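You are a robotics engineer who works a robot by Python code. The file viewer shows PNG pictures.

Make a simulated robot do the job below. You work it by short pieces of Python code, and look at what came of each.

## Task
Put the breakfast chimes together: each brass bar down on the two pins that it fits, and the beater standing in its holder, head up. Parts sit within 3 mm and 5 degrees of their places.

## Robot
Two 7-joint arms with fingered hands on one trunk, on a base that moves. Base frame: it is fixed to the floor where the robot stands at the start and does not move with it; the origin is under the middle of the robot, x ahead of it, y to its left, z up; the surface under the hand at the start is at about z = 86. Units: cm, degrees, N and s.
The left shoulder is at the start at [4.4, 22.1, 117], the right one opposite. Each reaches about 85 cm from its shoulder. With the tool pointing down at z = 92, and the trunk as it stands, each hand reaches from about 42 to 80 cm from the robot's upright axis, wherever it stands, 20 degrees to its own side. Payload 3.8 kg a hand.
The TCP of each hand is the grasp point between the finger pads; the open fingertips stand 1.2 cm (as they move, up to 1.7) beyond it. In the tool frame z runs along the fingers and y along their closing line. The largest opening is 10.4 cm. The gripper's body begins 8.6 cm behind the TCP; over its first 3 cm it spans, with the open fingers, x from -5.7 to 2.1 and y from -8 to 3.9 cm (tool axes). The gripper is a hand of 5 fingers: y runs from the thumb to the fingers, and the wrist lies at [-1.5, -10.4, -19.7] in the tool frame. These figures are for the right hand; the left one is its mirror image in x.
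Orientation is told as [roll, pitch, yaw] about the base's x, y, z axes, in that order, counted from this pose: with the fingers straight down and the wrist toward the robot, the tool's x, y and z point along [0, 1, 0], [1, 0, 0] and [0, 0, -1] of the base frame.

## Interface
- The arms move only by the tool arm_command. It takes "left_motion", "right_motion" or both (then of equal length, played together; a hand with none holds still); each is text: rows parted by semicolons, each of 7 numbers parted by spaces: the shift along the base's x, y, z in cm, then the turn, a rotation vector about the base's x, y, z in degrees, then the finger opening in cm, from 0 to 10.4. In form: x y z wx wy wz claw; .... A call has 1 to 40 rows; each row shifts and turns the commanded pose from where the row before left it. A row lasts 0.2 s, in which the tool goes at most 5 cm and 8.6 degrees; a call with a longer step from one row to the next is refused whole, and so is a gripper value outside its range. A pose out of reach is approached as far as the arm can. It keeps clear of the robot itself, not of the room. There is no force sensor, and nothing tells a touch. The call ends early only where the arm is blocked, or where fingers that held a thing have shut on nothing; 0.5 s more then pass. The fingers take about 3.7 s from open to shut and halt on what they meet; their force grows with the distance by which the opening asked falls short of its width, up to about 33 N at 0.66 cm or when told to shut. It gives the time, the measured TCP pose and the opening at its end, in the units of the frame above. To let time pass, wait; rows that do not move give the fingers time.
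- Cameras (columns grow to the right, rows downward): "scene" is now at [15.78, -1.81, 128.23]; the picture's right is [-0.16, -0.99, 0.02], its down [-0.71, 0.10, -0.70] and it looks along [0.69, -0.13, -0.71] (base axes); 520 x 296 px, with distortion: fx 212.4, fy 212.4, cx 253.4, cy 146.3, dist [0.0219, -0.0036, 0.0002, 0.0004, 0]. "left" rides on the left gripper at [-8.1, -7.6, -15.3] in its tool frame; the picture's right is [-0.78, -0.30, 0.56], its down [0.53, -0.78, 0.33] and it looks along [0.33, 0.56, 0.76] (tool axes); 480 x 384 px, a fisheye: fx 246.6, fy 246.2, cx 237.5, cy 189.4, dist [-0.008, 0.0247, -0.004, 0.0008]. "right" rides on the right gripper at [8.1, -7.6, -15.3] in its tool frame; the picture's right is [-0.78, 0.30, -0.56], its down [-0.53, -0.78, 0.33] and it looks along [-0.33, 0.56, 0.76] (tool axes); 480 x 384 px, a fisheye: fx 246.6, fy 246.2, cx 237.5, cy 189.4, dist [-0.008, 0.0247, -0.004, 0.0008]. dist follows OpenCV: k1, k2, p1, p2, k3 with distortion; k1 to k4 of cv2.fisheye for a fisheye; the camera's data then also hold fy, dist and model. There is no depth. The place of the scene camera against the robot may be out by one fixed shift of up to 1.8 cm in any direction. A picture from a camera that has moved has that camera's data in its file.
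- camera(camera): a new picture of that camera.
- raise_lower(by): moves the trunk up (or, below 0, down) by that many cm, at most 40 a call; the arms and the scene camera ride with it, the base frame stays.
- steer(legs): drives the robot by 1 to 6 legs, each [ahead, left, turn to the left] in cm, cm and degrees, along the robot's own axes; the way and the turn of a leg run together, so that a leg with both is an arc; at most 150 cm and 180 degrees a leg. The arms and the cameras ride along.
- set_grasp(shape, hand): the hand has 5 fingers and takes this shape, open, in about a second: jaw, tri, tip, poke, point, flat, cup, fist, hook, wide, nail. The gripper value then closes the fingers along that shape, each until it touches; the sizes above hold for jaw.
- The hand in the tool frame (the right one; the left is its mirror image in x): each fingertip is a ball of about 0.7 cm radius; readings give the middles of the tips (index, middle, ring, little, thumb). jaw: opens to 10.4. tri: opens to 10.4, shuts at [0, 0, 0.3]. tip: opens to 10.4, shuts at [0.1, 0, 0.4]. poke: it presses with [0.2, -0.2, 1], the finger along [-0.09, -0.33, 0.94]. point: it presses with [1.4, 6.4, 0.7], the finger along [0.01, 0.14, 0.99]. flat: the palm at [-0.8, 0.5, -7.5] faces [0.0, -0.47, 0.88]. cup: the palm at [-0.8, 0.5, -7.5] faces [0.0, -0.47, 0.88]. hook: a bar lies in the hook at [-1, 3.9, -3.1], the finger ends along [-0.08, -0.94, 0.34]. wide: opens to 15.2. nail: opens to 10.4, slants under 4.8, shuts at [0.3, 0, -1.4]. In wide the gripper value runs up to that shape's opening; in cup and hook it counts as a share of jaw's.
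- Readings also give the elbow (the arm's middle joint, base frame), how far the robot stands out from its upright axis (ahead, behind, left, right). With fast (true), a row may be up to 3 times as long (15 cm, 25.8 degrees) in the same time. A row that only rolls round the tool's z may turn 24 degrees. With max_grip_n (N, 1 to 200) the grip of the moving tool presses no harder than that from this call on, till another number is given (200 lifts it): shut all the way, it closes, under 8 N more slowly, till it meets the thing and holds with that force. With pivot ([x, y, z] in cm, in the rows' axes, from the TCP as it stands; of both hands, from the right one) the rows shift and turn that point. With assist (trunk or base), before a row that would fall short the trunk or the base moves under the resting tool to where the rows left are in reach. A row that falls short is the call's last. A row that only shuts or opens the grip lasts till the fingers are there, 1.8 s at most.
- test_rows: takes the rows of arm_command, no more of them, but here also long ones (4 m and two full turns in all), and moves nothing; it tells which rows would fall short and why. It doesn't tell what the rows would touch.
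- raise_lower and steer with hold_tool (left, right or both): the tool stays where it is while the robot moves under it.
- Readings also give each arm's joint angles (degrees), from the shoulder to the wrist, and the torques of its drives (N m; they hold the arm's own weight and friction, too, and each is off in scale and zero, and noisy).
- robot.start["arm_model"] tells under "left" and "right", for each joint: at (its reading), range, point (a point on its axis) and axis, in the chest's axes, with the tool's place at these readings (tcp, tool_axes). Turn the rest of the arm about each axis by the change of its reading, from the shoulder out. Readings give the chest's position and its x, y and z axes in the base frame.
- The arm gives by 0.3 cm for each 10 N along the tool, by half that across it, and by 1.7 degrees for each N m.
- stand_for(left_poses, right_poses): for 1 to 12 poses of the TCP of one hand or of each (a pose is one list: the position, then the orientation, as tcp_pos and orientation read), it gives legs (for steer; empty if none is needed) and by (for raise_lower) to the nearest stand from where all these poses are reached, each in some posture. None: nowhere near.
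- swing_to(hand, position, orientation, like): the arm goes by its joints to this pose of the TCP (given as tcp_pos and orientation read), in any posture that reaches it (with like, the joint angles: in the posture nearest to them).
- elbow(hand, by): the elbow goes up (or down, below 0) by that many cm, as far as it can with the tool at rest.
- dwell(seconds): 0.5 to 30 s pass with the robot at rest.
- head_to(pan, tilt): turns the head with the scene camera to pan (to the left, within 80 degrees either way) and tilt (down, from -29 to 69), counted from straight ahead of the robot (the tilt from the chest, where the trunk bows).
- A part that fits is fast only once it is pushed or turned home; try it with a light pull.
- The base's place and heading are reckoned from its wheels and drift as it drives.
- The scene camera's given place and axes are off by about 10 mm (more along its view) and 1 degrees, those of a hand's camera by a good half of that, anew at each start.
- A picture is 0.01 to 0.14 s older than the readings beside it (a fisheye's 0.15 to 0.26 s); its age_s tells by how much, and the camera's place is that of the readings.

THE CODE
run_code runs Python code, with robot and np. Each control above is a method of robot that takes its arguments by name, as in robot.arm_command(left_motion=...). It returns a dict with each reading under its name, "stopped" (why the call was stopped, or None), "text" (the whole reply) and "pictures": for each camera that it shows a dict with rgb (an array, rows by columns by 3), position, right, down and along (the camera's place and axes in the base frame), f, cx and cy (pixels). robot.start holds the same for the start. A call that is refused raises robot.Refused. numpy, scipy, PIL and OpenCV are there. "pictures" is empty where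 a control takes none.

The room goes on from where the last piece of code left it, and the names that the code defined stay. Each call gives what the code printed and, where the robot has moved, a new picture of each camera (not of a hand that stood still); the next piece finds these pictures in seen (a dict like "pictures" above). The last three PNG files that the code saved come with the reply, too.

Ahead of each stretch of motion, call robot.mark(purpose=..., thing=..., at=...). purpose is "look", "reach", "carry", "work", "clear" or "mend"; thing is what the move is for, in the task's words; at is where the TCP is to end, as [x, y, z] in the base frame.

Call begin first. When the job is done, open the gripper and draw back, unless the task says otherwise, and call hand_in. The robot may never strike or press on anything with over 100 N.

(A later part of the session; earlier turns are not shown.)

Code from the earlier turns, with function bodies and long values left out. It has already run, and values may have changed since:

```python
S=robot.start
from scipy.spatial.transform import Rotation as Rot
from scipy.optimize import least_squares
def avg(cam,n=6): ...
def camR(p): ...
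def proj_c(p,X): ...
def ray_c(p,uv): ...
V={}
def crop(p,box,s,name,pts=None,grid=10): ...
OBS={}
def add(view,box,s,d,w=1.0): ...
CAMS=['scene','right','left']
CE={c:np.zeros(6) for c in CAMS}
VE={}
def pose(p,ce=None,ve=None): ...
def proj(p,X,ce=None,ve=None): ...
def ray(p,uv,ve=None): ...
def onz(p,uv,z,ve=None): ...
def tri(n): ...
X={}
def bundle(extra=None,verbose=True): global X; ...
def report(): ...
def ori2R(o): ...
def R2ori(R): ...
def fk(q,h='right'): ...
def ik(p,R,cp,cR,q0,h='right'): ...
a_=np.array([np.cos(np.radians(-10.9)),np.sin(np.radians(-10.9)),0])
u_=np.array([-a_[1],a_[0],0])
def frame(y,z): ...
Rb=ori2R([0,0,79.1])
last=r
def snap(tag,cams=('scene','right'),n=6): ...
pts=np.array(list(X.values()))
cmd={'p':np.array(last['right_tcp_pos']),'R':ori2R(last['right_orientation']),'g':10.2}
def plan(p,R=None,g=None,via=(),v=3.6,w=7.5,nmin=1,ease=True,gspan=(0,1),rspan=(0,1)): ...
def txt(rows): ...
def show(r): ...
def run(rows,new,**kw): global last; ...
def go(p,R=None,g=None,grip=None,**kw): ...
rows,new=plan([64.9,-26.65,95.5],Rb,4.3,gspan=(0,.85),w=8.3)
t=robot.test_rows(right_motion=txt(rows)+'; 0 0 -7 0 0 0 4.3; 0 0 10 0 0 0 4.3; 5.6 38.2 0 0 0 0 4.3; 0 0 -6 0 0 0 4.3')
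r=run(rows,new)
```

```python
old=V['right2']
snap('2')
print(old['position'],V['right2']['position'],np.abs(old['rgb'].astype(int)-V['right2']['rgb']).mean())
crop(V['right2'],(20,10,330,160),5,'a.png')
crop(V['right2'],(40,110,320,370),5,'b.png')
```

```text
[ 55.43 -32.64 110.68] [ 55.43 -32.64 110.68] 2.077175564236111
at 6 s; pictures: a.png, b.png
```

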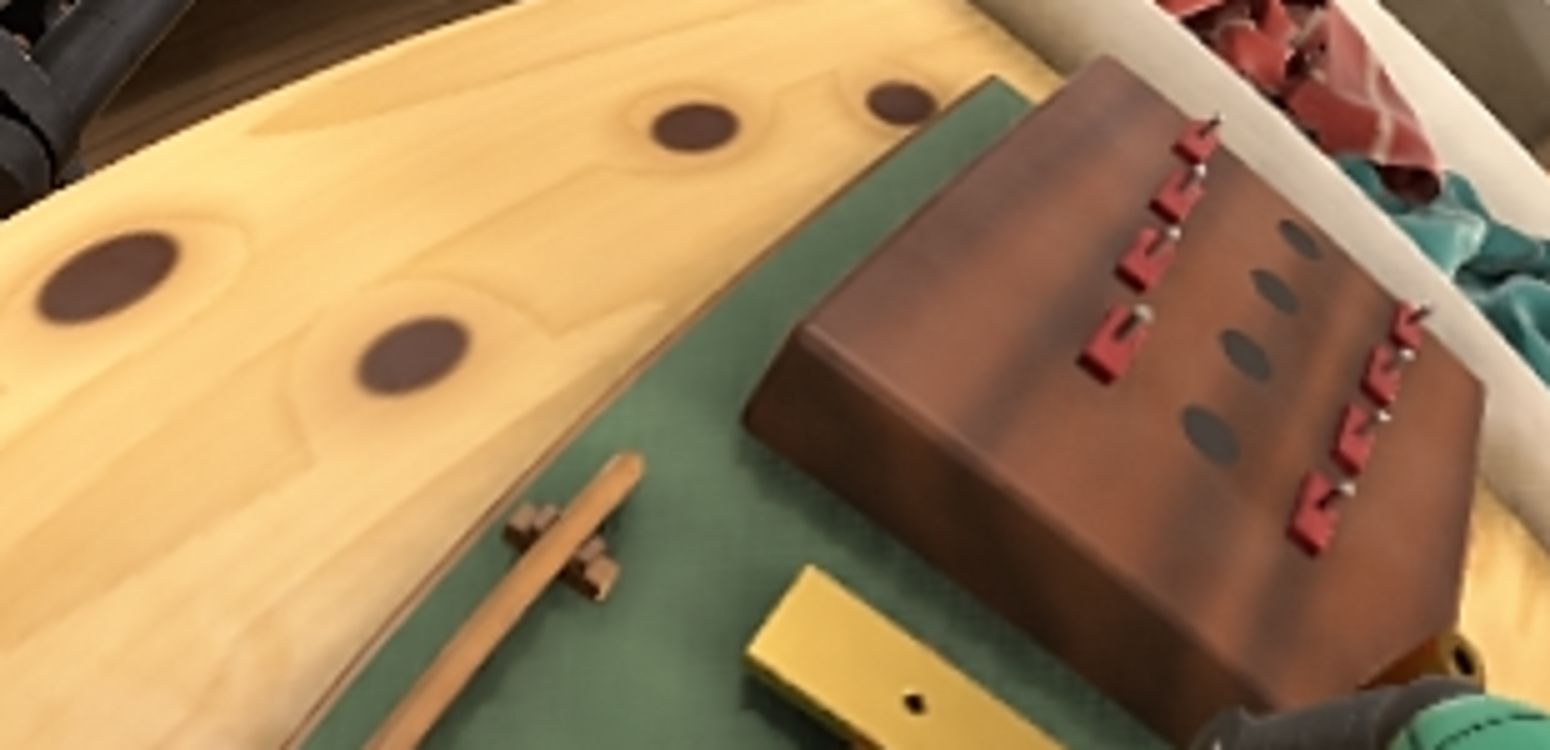

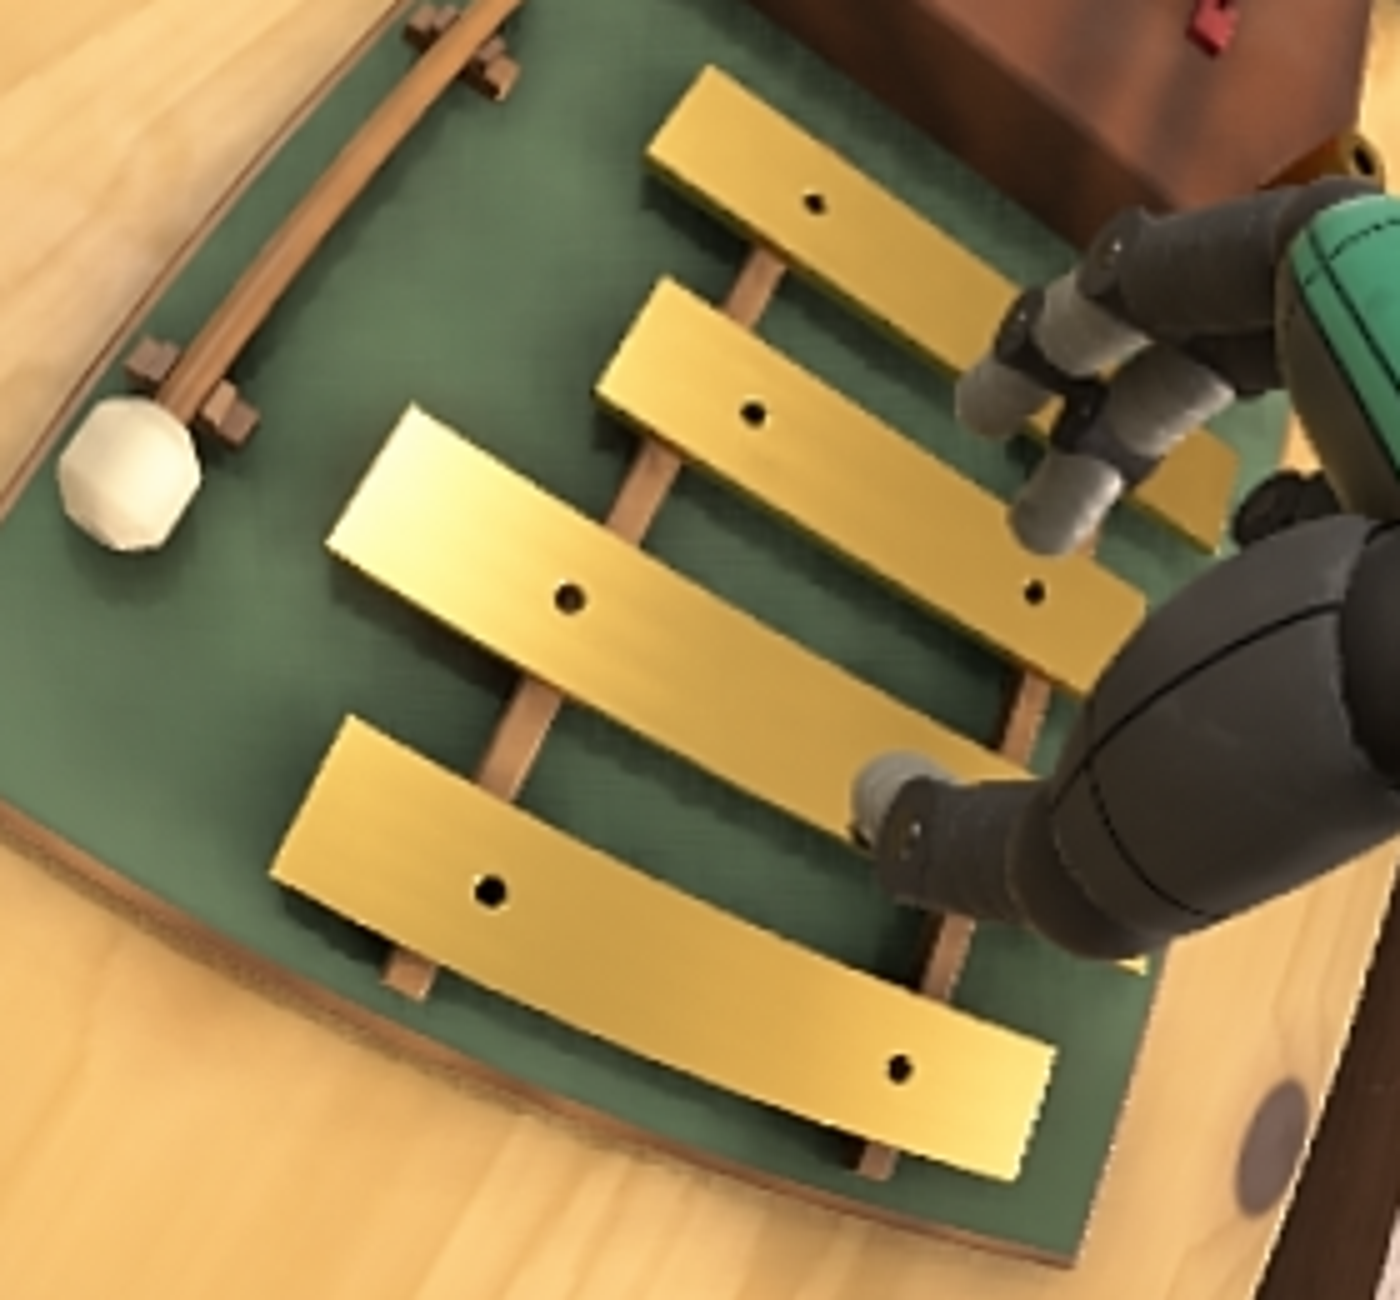

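```python
add('right2',(20,10),5,dict(d1=(1300,239),d2=(1275,291),d3=(1246,355),d4=(1211,434),K1=(901,104),K2=(695,128),K3=(413,355),K5=(108,277),H=(1464,659)))
add('right2',(20,10),5,dict(p2n=(1200,171),p3n=(1174,234),p4n=(1143,314),p2f=(1406,355),p3f=(1383,417),p4f=(1346,489)),.5)
add('right2',(40,110),5,dict(An=(814,202),Bn=(753,412),Bf=(1035,592),Cn=(569,598),Dn=(490,891),Df=(899,1069),K4=(1272,1147)))
add('right2',(40,110),5,dict(Anl=(709,63),Anr=(645,151),Bnl=(665,275),Bnr=(595,389),Cnl=(413,402),Cnr=(325,542),Dnl=(350,714),Dnr=(270,873),Dfl=(1058,1050),Dfr=(1017,1182)),.4)
add('right2',(40,110),5,dict(head=(129,473)),.3)
add('right1',(100,185),7,dict(K5=(106,1046)))
add('right0',(0,0),3,dict(K5=(233.5,679.5),K3=(284,545)),.6);add('scene0',(0,0),3,dict(K5=(819,595.5),K3=(774,509.5),K2=(595.5,509.5)),.6)
from collections import Counter
from scipy.sparse import lil_matrix
B0=np.zeros(3)
def bundle(verbose=True,extra=None):
    global X,B0
    cnt=Counter(m for v,m in OBS); names=sorted(n for n in cnt if cnt[n]>1)
    views=sorted({v for v,m in OBS});nv=len(views)
    x0=np.concatenate([np.concatenate([CE[c] for c in CAMS]),np.concatenate([VE.get(v,np.zeros(6)) for v in views]),B0]+[X[n] if n in X else tri(n) for n in names])
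    byv={}
    for v in views:
        L=[(names.index(m),o) for (vv,m),o in OBS.items() if vv==v and m in names]
        byv[v]=([i for i,o in L],np.array([o for i,o in L]))
    def unpack(x):
        return {c:x[6*i:6*i+6] for i,c in enumerate(CAMS)},{v:x[18+6*i:24+6*i] for i,v in enumerate(views)},x[18+6*nv:21+6*nv],x[21+6*nv:].reshape(-1,3)
    def res(v,ce,ve,b0,XX):
        idx,o=byv[v];Y=XX[idx]
        if v in('scene0','right0','left0'): Y=Rot.from_euler('z',b0[2],degrees=True).apply(Y)+[b0[0],b0[1],0]
        return proj(V[v],Y,ce[V[v]['cam']],ve[v])-o[:,:2]
    grps=[([i for i,n in enumerate(names) if n[0] in 'ABCD' and n[1] in 'fn' and len(n)==2],.01),([i for i,n in enumerate(names) if n[0] in 'ABCD' and n[1] in 'fn' and len(n)==3],.02),([i for i,n in enumerate(names) if n[0]=='d'],.005),([i for i,n in enumerate(names) if n[0]=='p'],.01),([i for i,n in enumerate(names) if n[0]=='K'],.01)]
    def f(x):
        ce,ve,b0,XX=unpack(x);r=[]
        for v in views: r.append((res(v,ce,ve,b0,XX)*byv[v][1][:,2:]/0.25).ravel())
        for c in CAMS:
            s=np.array([.7,.7,.7,.9,.9,1.2]) if c=='scene' else np.array([.4,.4,.4,.4,.4,.7])
            r.append(ce[c]/s)
        for v in views: r.append(ve[v]/np.array([.07,.07,.07,.04,.04,.04]))
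        r.append(b0/[.3,.3,.3])
        for g,sg in grps:
            z=XX[g,2]; r.append((z-z.mean())/sg)
        if extra: r.append(extra(ce,ve,dict(zip(names,XX))))
        return np.concatenate(r)
    s=least_squares(f,x0,loss='soft_l1',f_scale=2,max_nfev=25)
    ce,ve,B0,XX=unpack(s.x); CE.update(ce);VE.update(ve);X=dict(zip(names,XX))
    C=np.linalg.pinv(s.jac.T@s.jac); sd=np.sqrt(np.diag(C))
    if verbose:
        for i,c in enumerate(CAMS): print(c,ce[c],'+-',sd[6*i:6*i+6])
        print('B0',B0)
        for v in views:
            e=res(v,ce,ve,B0,XX)
            print(v,'rms %.2f'%np.sqrt((e**2).mean()),ve[v],[(names[i],ee.round(1)) for i,ee in zip(byv[v][0],e) if np.abs(ee).max()>.9])
    return dict(zip(names,sd[21+6*nv:].reshape(-1,3)))
import time;t0=time.time()
sd=bundle();report();print(time.time()-t0)
def toolpose(p):
    rd=p['read'];return ori2R(rd['right_orientation']),np.array(rd['right_tcp_pos'])
for k in ['right1','right2']:
    Rt,tt=toolpose(V[k]);print(Rt.T@(V[k]['position']-tt));print(np.array2string(Rt.T@camR(V[k]),precision=4))
Rt,tt=toolpose(V['right2'])
tp=np.array(V['right2']['read']['right_fingertips'])@Rt.T+tt
crop(V['right2'],(180,130,330,320),6,'a.png',proj(V['right2'],tp))
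crop(V['scene2'],(360,80,450,150),10,'b.png',proj(V['scene2'],tp))
Rt,tt=toolpose(V['right1'])
tp=np.array(V['right1']['read']['right_fingertips'])@Rt.T+tt
crop(V['right1'],(180,130,330,330),6,'c.png',proj(V['right1'],tp))
```

```text
scene [-1.03  0.17  0.36  1.51 -0.67 -0.74] +- [0.16 0.19 0.19 0.23 0.33 0.34]
right [-0.    0.2  -0.21  0.4  -0.04 -0.17] +- [0.15 0.12 0.19 0.26 0.18 0.33]
left [-0.26 -0.04  0.2   0.34 -0.47  1.49] +- [0.22 0.2  0.21 0.27 0.22 0.38]
B0 [-0.14 -0.15  0.05]
left0 rms 0.19 [-0.01 -0.    0.01  0.   -0.    0.  ] []
right0 rms 0.20 [ 0.04 -0.03  0.02  0.   -0.01 -0.04] []
right1 rms 0.11 [ 0.05  0.04 -0.02  0.01 -0.02  0.01] []
right2 rms 0.22 [-0.07 -0.   -0.02 -0.01 -0.18  0.02] []
scene0 rms 0.21 [ 0.02 -0.    0.02  0.01 -0.02  0.  ] []
scene1 rms 0.09 [-0.03  0.   -0.02 -0.    0.01 -0.  ] []
Af [ 72.65 -17.29  88.78] [0.16 0.1  0.45]
An [ 63.01 -15.44  88.79] [0.14 0.1  0.45]
Bf [ 70.6  -22.57  88.78] [0.16 0.11 0.45]
Bn [ 62.94 -21.1   88.78] [0.14 0.11 0.45]
Cf [ 71.15 -28.35  88.79] [0.18 0.14 0.45]
Cn [ 60.27 -26.26  88.78] [0.15 0.13 0.45]
Df [ 69.03 -33.68  88.78] [0.18 0.15 0.45]
Dn [ 60.22 -31.94  88.78] [0.16 0.15 0.45]
H [ 75.04 -10.41  95.  ] [0.16 0.09 0.44]
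K1 [55.81 12.93 86.17] [0.16 0.12 0.45]
K2 [50.11  4.39 86.17] [0.13 0.12 0.45]
K3 [ 47.8  -10.44  86.17] [0.13 0.13 0.45]
K4 [ 83.14 -35.24  86.17] [0.23 0.17 0.45]
K5 [ 39.24 -12.28  86.17] [0.14 0.16 0.45]
d1 [71.16 11.19 91.83] [0.18 0.1  0.44]
d2 [70.18  6.13 91.83] [0.16 0.09 0.44]
d3 [69.18  1.03 91.83] [0.15 0.08 0.44]
d4 [68.2  -4.05 91.83] [0.14 0.08 0.44]
head [ 51.72 -27.17  88.65] [0.16 0.16 0.46]
p1f [76.63 10.14 93.47] [0.19 0.11 0.44]
p1n [65.87 12.22 93.47] [0.17 0.11 0.44]
p2f [75.    5.18 93.47] [0.18 0.09 0.44]
p2n [65.4   7.01 93.47] [0.16 0.1  0.44]
p3f [73.61  0.16 93.47] [0.16 0.08 0.44]
p3n [64.8   1.86 93.47] [0.15 0.09 0.44]
p4f [71.97 -4.81 93.47] [0.16 0.09 0.44]
p4n [64.45 -3.35 93.47] [0.14 0.08 0.44]
A c [ 67.83 -16.36  88.78] sp 9.82 ang -10.9 len 17.84 17.86 w 3.29 3.21 [ 67.84 -16.35  88.74]
B c [ 66.77 -21.84  88.78] sp 7.80 ang -10.9 len 14.20 14.29 w 3.29 3.19 [ 66.82 -21.88  88.74]
C c [ 65.71 -27.3   88.78] sp 11.07 ang -10.9 len 20.01 20.03 w 3.25 3.19 [ 65.71 -27.34  88.74]
D c [ 64.63 -32.81  88.78] sp 8.99 ang -11.2 len 16.31 16.34 w 3.15 3.15 [ 64.68 -32.83  88.74]
p1 c [71.25 11.18 93.47] sp 10.96 ang -10.9 
p2 c [70.2   6.09 93.47] sp 9.78 ang -10.8 
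p3 c [69.21  1.01 93.47] sp 8.97 ang -10.9 
p4 c [68.21 -4.08 93.47] sp 7.65 ang -11.0 
2.002150774002075
[  8.29  -7.77 -15.23]
[[-0.7767 -0.5333 -0.3353]
 [ 0.2942 -0.7777  0.5555]
 [-0.557   0.3328  0.7609]]
[  7.88  -7.6  -15.44]
[[-0.7761 -0.5347 -0.3345]
 [ 0.2977 -0.7781  0.5531]
 [-0.556   0.3297  0.763 ]]
at 6 s; pictures: a.png, b.png, c.png
```

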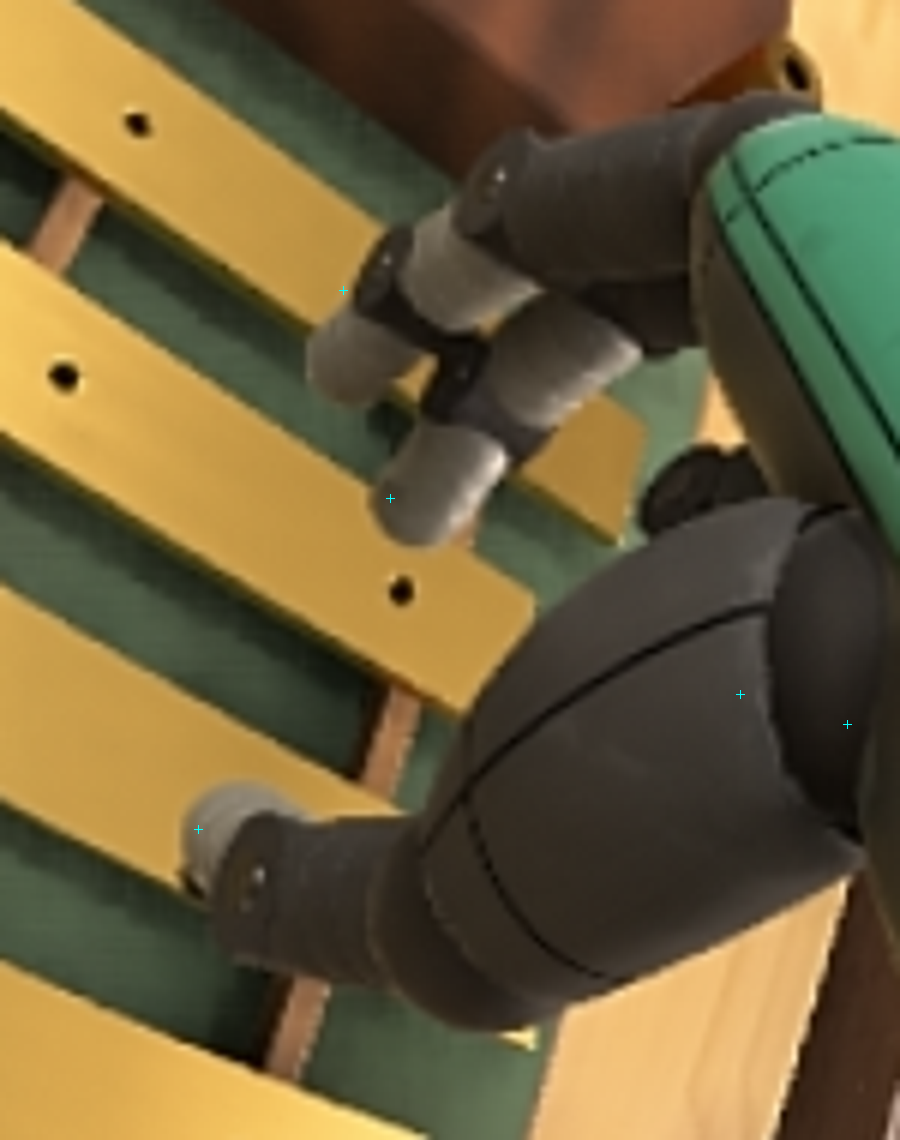

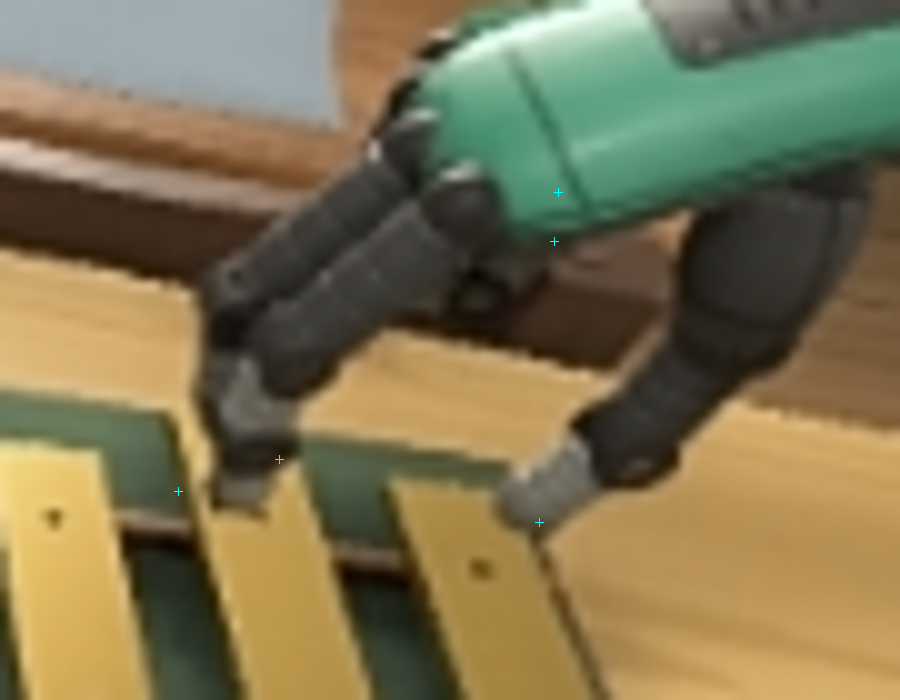

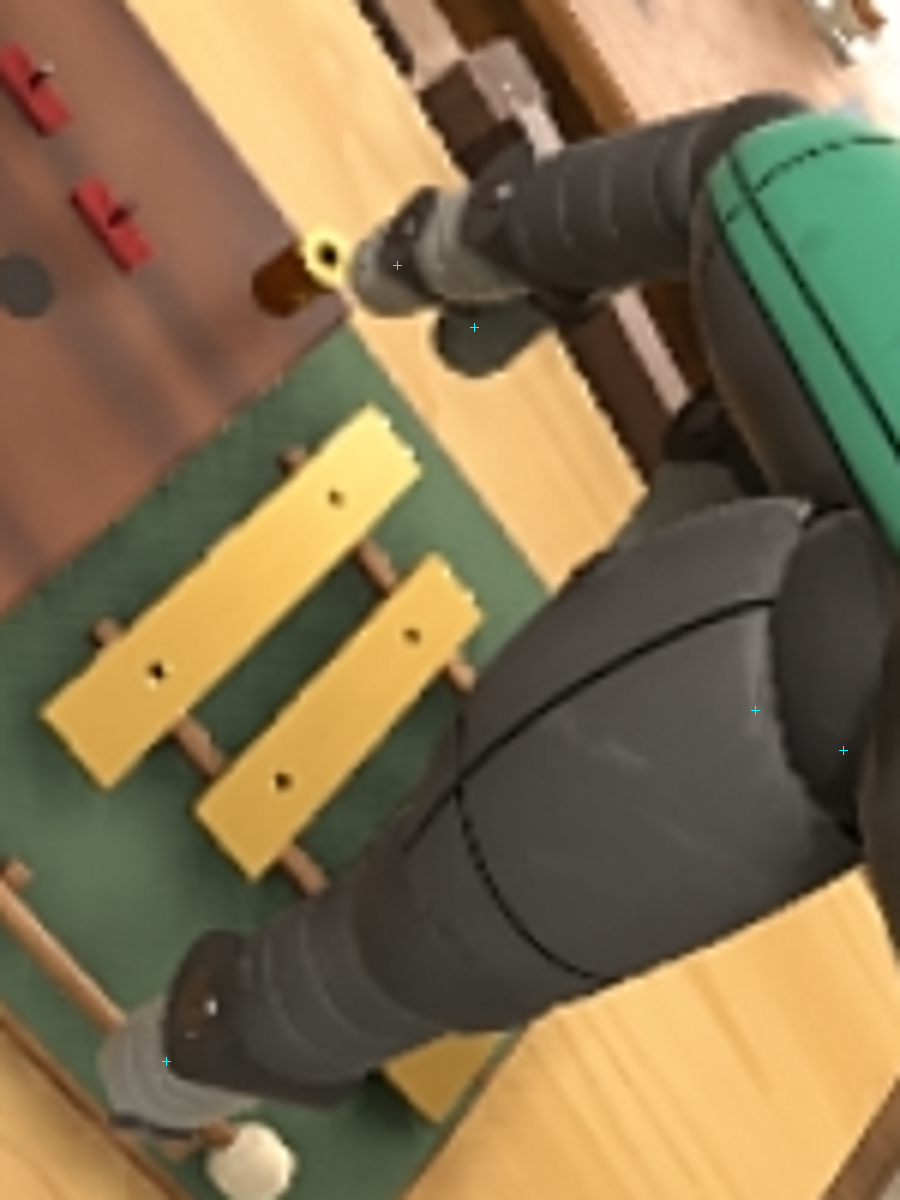

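```python
Rct=ori2R(S['right_orientation']).T@camR(V['right0']);tct=np.array([8.13,-7.6,-15.3])
def toolpose(p):
    Rt=camR(p)@Rct.T;return Rt,p['position']-Rt@tct
for k in ['right0','right1','right2']:
    Rt,tt=toolpose(V[k]);print(k,tt,R2ori(Rt))
r=go([65.7,-27.25,91.5],g=4.0,nmin=5)
time.sleep(.8)
snap('3')
Rt,tt=toolpose(V['right3']);print(tt,R2ori(Rt))
tp=np.array(r['right_fingertips'])[[0,1,4]]@Rt.T+tt
pts=np.array(list(X.values()))
crop(V['right3'],(20,100,330,384),4,'a.png',proj(V['right3'],np.r_[tp,pts]))
crop(V['scene3'],(330,90,450,190),10,'b.png',proj(V['scene3'],np.r_[tp,pts]))
```

```text
right0 [ 39.7  -25.97 114.66] [0. 0. 0.]
right1 [ 52.91  -9.09 114.68] [ 0.07  0.08 11.84]
right2 [ 64.89 -26.73  95.4 ] [-0.14  0.01 79.03]
t 7.4 stopped None tcp [65.51, -27.29, 91.4] [-0.2, -0.1, 79.0] g 4.02 | cmd [ 65.7  -27.25  91.5 ] [ 0.   0.  79.1]
  tips [[0.87, 2.72, 0.39], [-0.91, 2.68, 0.39], [0.08, -2.91, 0.37]] q [37.0, 59.4, -8.3, 70.8, 92.4, -94.3, -74.2] tau [11.11, 7.26, 6.77, 4.42, 0.76, 0.18, -0.06] chest [9.03, 8.13, 117.54]
[ 65.4  -27.27  91.41] [ 0.01  0.04 79.09]
at 7 s; pictures: scene, right, a.png, b.png
```

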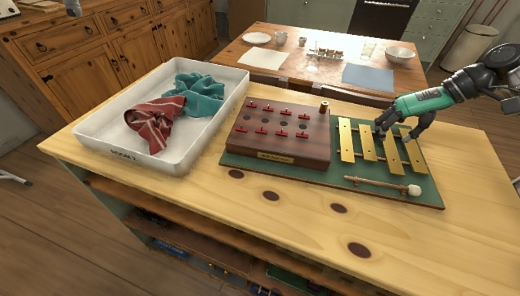

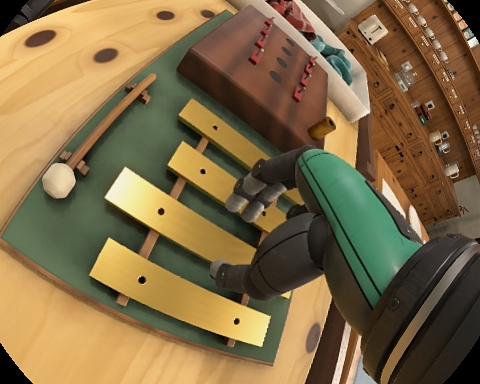

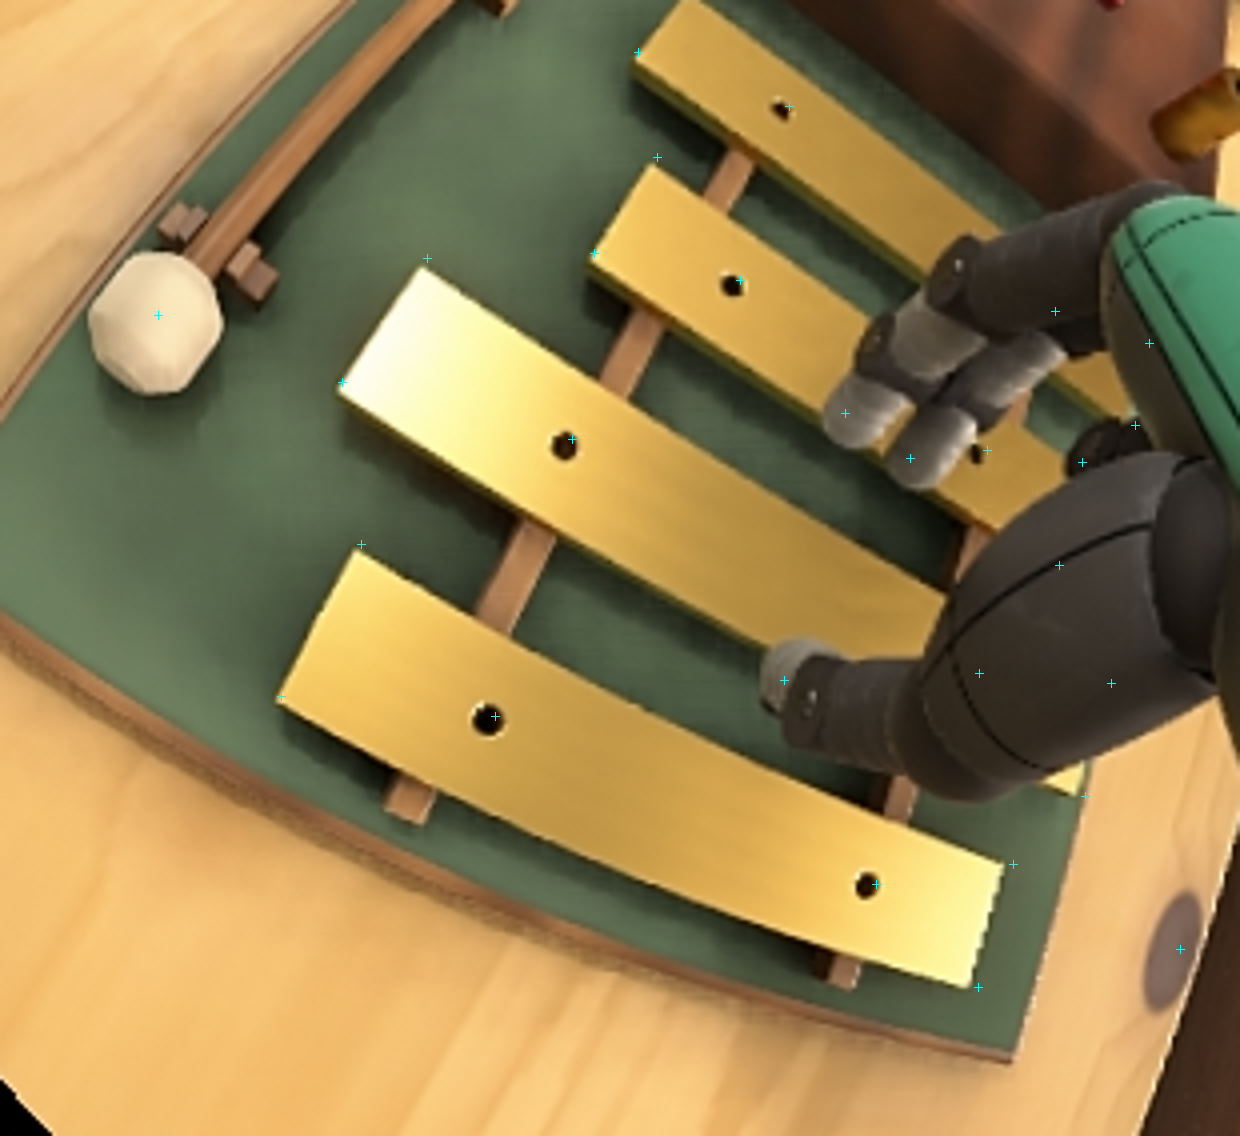

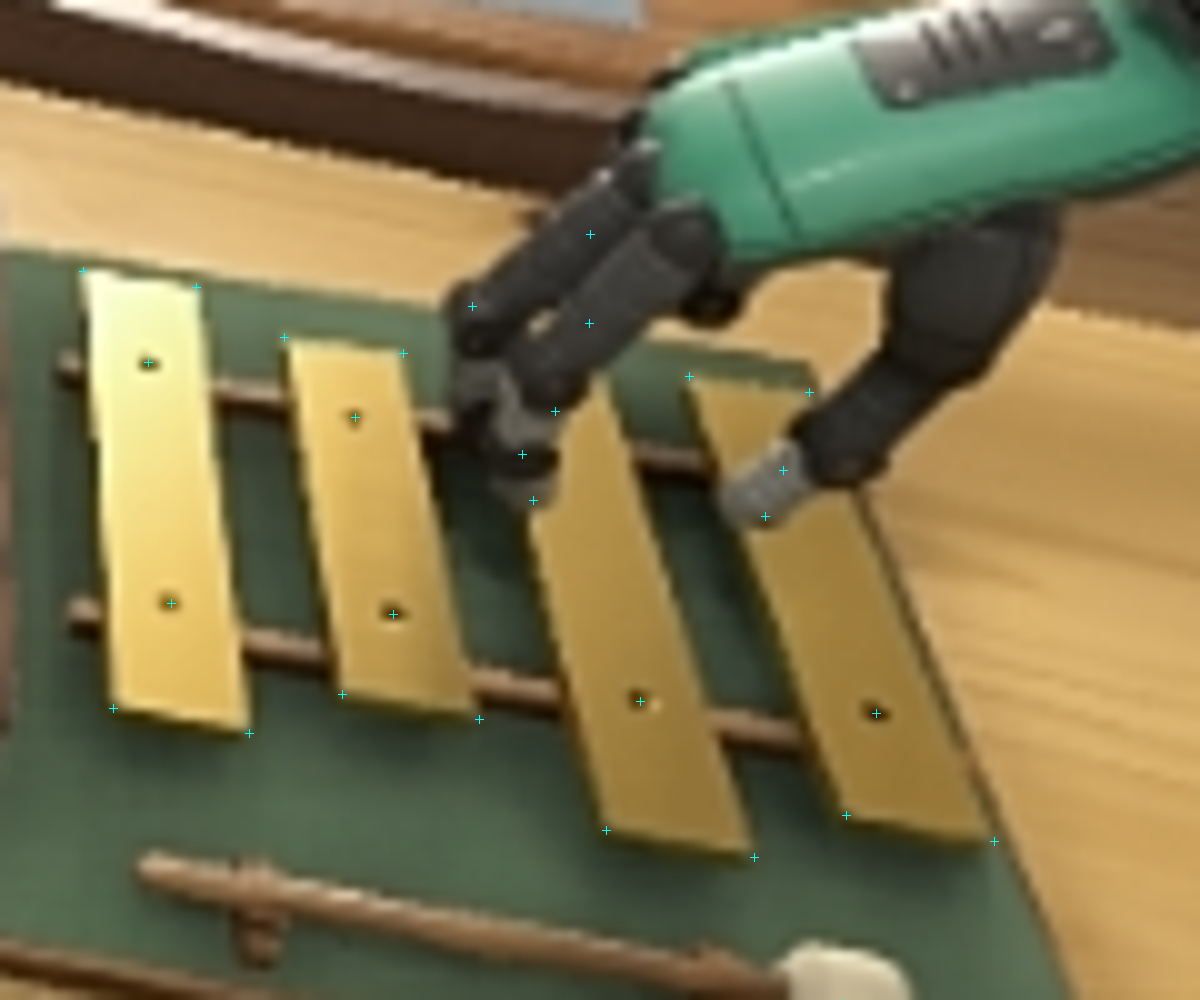

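```python
def blob(p,uv,rad,dark=True,it=4):
    g=p['rgb'].astype(float)[:,:,0];u,v=uv
    for i in range(it):
        x0,y0=max(int(u-rad-3),0),max(int(v-rad-3),0);w=g[y0:int(v+rad+4),x0:int(u+rad+4)]
        yy,xx=np.mgrid[y0:y0+w.shape[0],x0:x0+w.shape[1]];d=np.hypot(xx-u,yy-v)
        ring=(d>rad)&(d<rad+2);bg=np.median(w[ring]);m=d<=rad
        a=(bg-w) if dark else (w-bg);mx=a[m].max();wt=np.clip((a/mx-.25)/.45,0,1)*m
        u,v=(wt*xx).sum()/wt.sum(),(wt*yy).sum()/wt.sum()
    return np.array([u,v])
def auto(view,names,w=1.0):
    p=V[view];out=[]
    for n in names:
        uv=proj(p,X[n],None,VE.get(view))[0];dist=np.linalg.norm(X[n]-p['position'])
        size={'K':2.4,'d':1.25,'H':.55}.get(n[0],.5)
        b=blob(p,uv,size*p['f']/dist+1);OBS[(view,n)]=(b[0],b[1],w*(.5 if n[0]=='K' else 1));out.append(b)
    return np.array(out)
o=auto('right3',['An','Bn','Cn','Dn','Df','d1','d2','d3','d4','K2','K3','K5'])
add('right3',(20,100),4,dict(K4=(1173,951)),.5)
add('scene3',(330,90),10,dict(Af=(149,363),An=(169,602),Bf=(355,417),Bn=(393,613),Cn=(639,700),Dn=(876,713)))
auto('scene3',['d1','d2','d3','d4','K2','K3','K5'])
crop(V['right3'],(0,0,480,384),3,'a.png',o)
def px(box,s,L): return np.array(L)/s+np.array(box)-.5
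t3=np.array(V['right3']['read']['right_fingertips'])[[0,1,4]];t1=np.array(V['right1']['read']['right_fingertips'])[[0,1,4]]
TIPS=[('right3','right3',t3,px((20,100),4,[(855,416),(919,459),(797,676)]),1.),
      ('right1','right1',t1,px((180,130),6,[(400,268),(483,330),(160,1070)]),1.5),
      ('scene3','right3',t3[[0,2]],px((330,90),10,[(527,485),(750,499)]),.4)]
def extra(ce,ve,D):
    r=[]
    for v,hv,tp,uv,sg in TIPS:
        R,t=pose(V[hv],np.zeros(6),ve[hv]);Rt=R@Rct.T;tt=t-Rt@tct
        r.append(((proj(V[v],tp@Rt.T+tt,ce[V[v]['cam']],ve[v])-uv)/sg).ravel())
    return np.concatenate(r)
import inspect
VSIG=np.array([.1,.1,.1,.1,.1,.1])
def bundle(verbose=True,extra=extra):
    global X,B0
    cnt=Counter(m for v,m in OBS); names=sorted(n for n in cnt if cnt[n]>1)
    views=sorted({v for v,m in OBS});nv=len(views)
    x0=np.concatenate([np.concatenate([CE[c] for c in CAMS]),np.concatenate([VE.get(v,np.zeros(6)) for v in views]),B0]+[X[n] if n in X else tri(n) for n in names])
    byv={}
    for v in views:
        L=[(names.index(m),o) for (vv,m),o in OBS.items() if vv==v and m in names]
        byv[v]=([i for i,o in L],np.array([o for i,o in L]))
    def unpack(x):
        return {c:x[6*i:6*i+6] for i,c in enumerate(CAMS)},{v:x[18+6*i:24+6*i] for i,v in enumerate(views)},x[18+6*nv:21+6*nv],x[21+6*nv:].reshape(-1,3)
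    def res(v,ce,ve,b0,XX):
        idx,o=byv[v];Y=XX[idx]
        if v in('scene0','right0','left0'): Y=Rot.from_euler('z',b0[2],degrees=True).apply(Y)+[b0[0],b0[1],0]
        return proj(V[v],Y,ce[V[v]['cam']],ve[v])-o[:,:2]
    grps=[([i for i,n in enumerate(names) if n[0] in 'ABCD' and n[1] in 'fn' and len(n)==2],.01),([i for i,n in enumerate(names) if n[0] in 'ABCD' and n[1] in 'fn' and len(n)==3],.02),([i for i,n in enumerate(names) if n[0]=='d'],.005),([i for i,n in enumerate(names) if n[0]=='p'],.01),([i for i,n in enumerate(names) if n[0]=='K'],.01)]
    def f(x):
        ce,ve,b0,XX=unpack(x);r=[]
        for v in views: r.append((res(v,ce,ve,b0,XX)*byv[v][1][:,2:]/0.25).ravel())
        for c in CAMS:
            s=np.array([.7,.7,.7,.9,.9,1.2]) if c=='scene' else np.array([.4,.4,.4,.4,.4,.7])
            r.append(ce[c]/s)
        for v in views: r.append(ve[v]/VSIG)
        r.append(b0/[.3,.3,.3])
        for g,sg in grps:
            z=XX[g,2]; r.append((z-z.mean())/sg)
        if extra: r.append(extra(ce,ve,dict(zip(names,XX))))
        return np.concatenate(r)
    s=least_squares(f,x0,loss='soft_l1',f_scale=2,max_nfev=25)
    ce,ve,B0,XX=unpack(s.x); CE.update(ce);VE.update(ve);X=dict(zip(names,XX))
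    C=np.linalg.pinv(s.jac.T@s.jac); sd=np.sqrt(np.diag(C))
    if verbose:
        for i,c in enumerate(CAMS): print(c,ce[c],'+-',sd[6*i:6*i+6])
        print('B0',B0,'extra',extra(ce,ve,X))
        for v in views:
            e=res(v,ce,ve,B0,XX)
            print(v,'rms %.2f'%np.sqrt((e**2).mean()),ve[v],[(names[i],ee.round(1)) for i,ee in zip(byv[v][0],e) if np.abs(ee).max()>.9])
    return dict(zip(names,sd[21+6*nv:].reshape(-1,3)))
sd=bundle();report()
def truetool(v):
    R,t=pose(V[v],np.zeros(6),VE[v]);Rt=R@Rct.T;return Rt,t-Rt@tct
for v in ['right1','right2','right3']:
    Rt,tt=truetool(v);print(tt,R2ori(Rt))
print('bar in tool',Rt.T@((X['Cf']+X['Cn'])/2-tt))
```

```text
scene [-1.05  0.32  0.39  1.2  -0.39 -1.07] +- [0.16 0.17 0.17 0.2  0.19 0.19]
right [-0.14  0.19 -0.14  0.21 -0.11 -0.43] +- [0.13 0.11 0.17 0.05 0.07 0.11]
left [-0.23 -0.01  0.3   0.01 -0.27  1.45] +- [0.21 0.2  0.2  0.22 0.2  0.19]
B0 [0.03 0.07 0.1 ] extra [-0.01 -0.61 -0.01 -0.34  0.01  0.34 -0.53  0.47 -1.27  0.35  0.65 -0.87 -0.16 -0.22  1.47  0.2 ]
left0 rms 0.20 [-0.01 -0.    0.02  0.   -0.02  0.02] []
right0 rms 0.20 [ 0.03 -0.02 -0.    0.02  0.03 -0.09] []
right1 rms 0.11 [-0.04  0.07 -0.02  0.08  0.05  0.02] []
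right2 rms 0.23 [-0.    0.    0.03 -0.1  -0.05  0.12] []
right3 rms 0.58 [ 0.01 -0.   -0.01  0.09 -0.02  0.02] [('d1', array([-0.5, -2.6]))]
scene0 rms 0.21 [ 0.02 -0.06  0.06 -0.01 -0.07 -0.02] []
scene1 rms 0.09 [-0.    0.01  0.02  0.02  0.02 -0.01] []
scene3 rms 0.15 [-0.04  0.05 -0.07 -0.    0.04  0.02] []
Af [ 72.5  -17.4   88.55] [0.1  0.09 0.11]
An [ 62.78 -15.5   88.55] [0.08 0.08 0.11]
Bf [ 70.43 -22.72  88.55] [0.1  0.08 0.11]
Bn [ 62.72 -21.21  88.55] [0.08 0.07 0.11]
Cf [ 70.97 -28.53  88.55] [0.11 0.1  0.11]
Cn [ 60.02 -26.4   88.55] [0.09 0.08 0.11]
Df [ 68.83 -33.89  88.55] [0.11 0.1  0.11]
Dn [ 59.96 -32.13  88.55] [0.1  0.09 0.11]
H [ 74.95 -10.48  94.8 ] [0.11 0.09 0.11]
K1 [55.62 13.1  85.91] [0.14 0.14 0.12]
K2 [49.85  4.51 85.91] [0.12 0.12 0.12]
K3 [ 47.48 -10.43  85.91] [0.1  0.1  0.12]
K4 [ 83.02 -35.5   85.91] [0.16 0.13 0.12]
K5 [ 38.83 -12.27  85.91] [0.12 0.11 0.12]
d1 [71.13 11.3  91.6 ] [0.14 0.13 0.11]
d2 [70.09  6.22 91.6 ] [0.13 0.12 0.11]
d3 [69.07  1.07 91.6 ] [0.11 0.1  0.11]
d4 [68.08 -4.04 91.6 ] [0.1  0.09 0.11]
head [ 51.4  -27.3   88.43] [0.11 0.1  0.15]
p1f [76.6  10.23 93.26] [0.16 0.14 0.11]
p1n [65.77 12.35 93.26] [0.14 0.13 0.11]
p2f [74.94  5.24 93.26] [0.14 0.12 0.11]
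p2n [65.28  7.11 93.26] [0.13 0.12 0.11]
p3f [73.53  0.18 93.26] [0.12 0.11 0.11]
p3n [64.66  1.92 93.26] [0.11 0.11 0.11]
p4f [71.86 -4.82 93.27] [0.11 0.1  0.11]
p4n [64.3  -3.33 93.27] [0.1  0.09 0.11]
A c [ 67.64 -16.45  88.55] sp 9.90 ang -11.1 len 17.97 17.99 w 3.32 3.24 [ 67.66 -16.44  88.5 ]
B c [ 66.57 -21.96  88.55] sp 7.86 ang -11.0 len 14.30 14.39 w 3.31 3.21 [ 66.62 -22.01  88.5 ]
C c [ 65.5  -27.47  88.55] sp 11.15 ang -11.0 len 20.15 20.17 w 3.27 3.22 [ 65.49 -27.5   88.5 ]
D c [ 64.39 -33.01  88.55] sp 9.05 ang -11.2 len 16.43 16.46 w 3.18 3.18 [ 64.44 -33.04  88.5 ]
p1 c [71.18 11.29 93.26] sp 11.04 ang -11.1 
p2 c [70.11  6.17 93.26] sp 9.85 ang -11.0 
p3 c [69.1   1.05 93.26] sp 9.03 ang -11.1 
p4 c [68.08 -4.07 93.27] sp 7.71 ang -11.1 
[ 52.93  -9.21 114.7 ] [-0.01  0.09 11.81]
[ 64.85 -26.65  95.27] [-0.12  0.   79.01]
[ 65.47 -27.22  91.46] [ 0.    0.04 79.1 ]
bar in tool [-0.07 -0.23  2.91]
at 7 s; pictures: a.png
```

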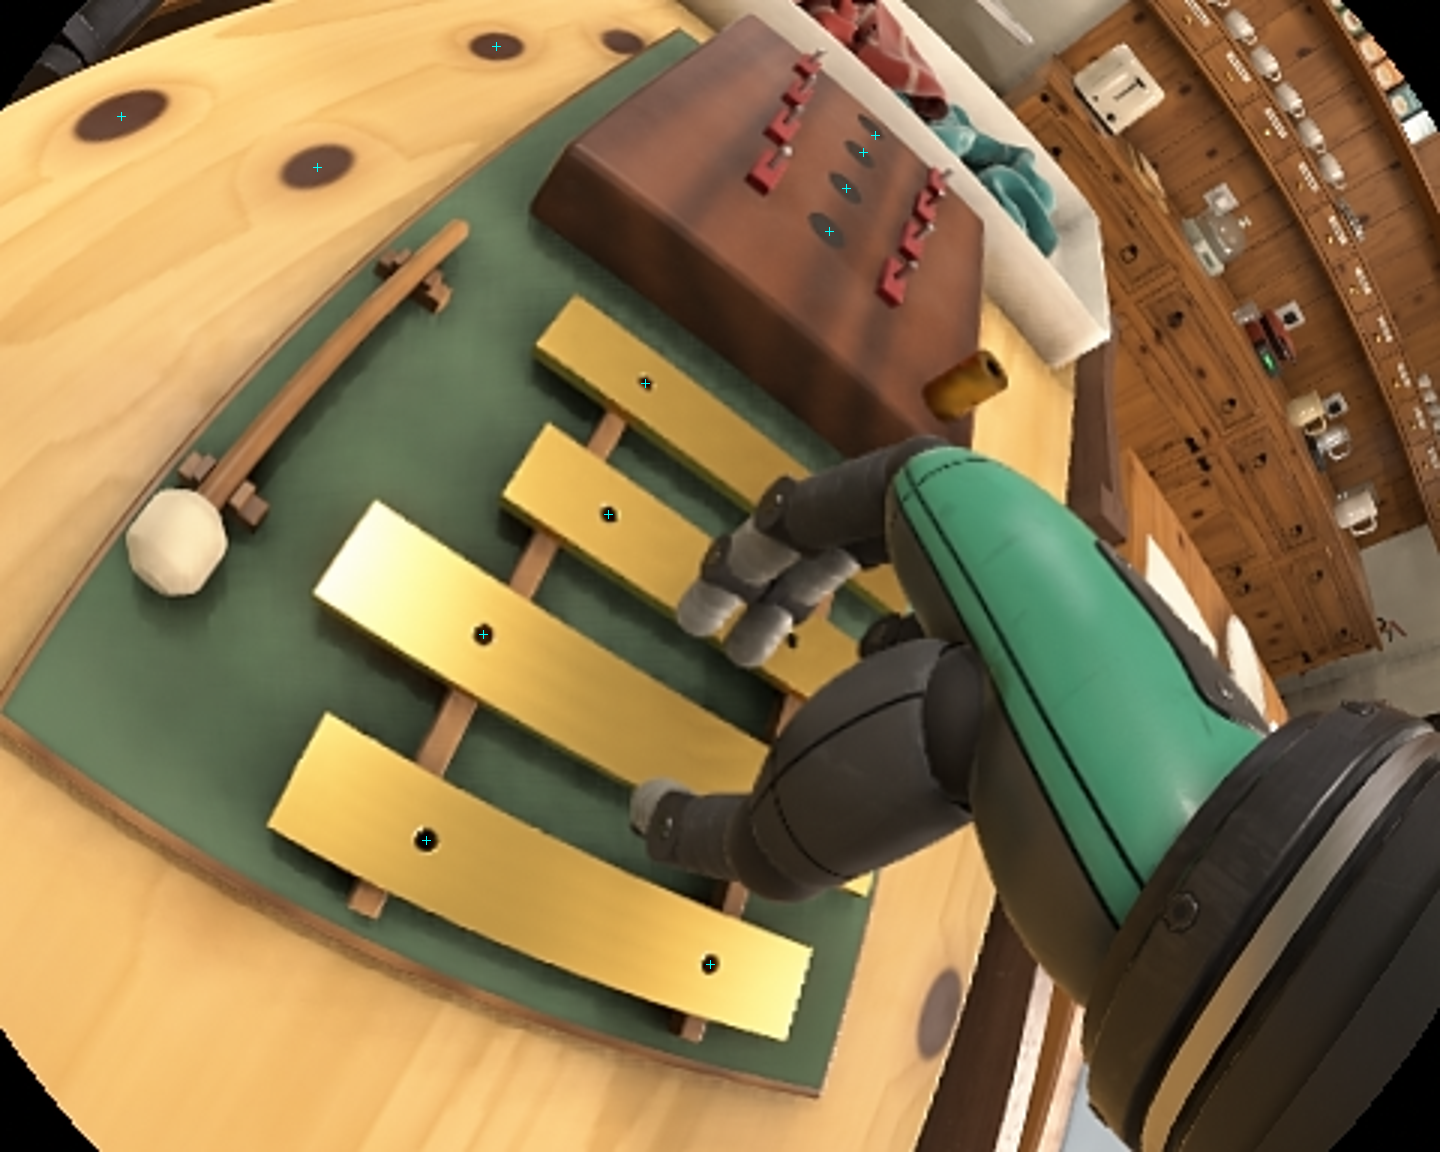

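```python
for k in ['d1','d2','d3','d4']: OBS.pop(('right3',k))
sd=bundle(False)
p=V['right3'];ve=VE['right3']
q=[X[n]-[0,0,dz] for n in ['Anr','Bnr'] for dz in (0,.5,1.)]
crop(p,(155,90,235,190),12,'a.png',proj(p,q,None,ve))
q=[X[n]-[0,0,dz] for n in ['p4n','p4f'] for dz in (0,.5,1.,1.65)]+[X[n]-u_*1.5+a_*s*.5-[0,0,dz] for n in ['p4n','p4f'] for dz in (1.15,1.65) for s in(-1,1)]
crop(p,(240,35,320,110),16,'b.png',proj(p,q,None,ve))
```

```text
at 7 s; pictures: a.png, b.png
```

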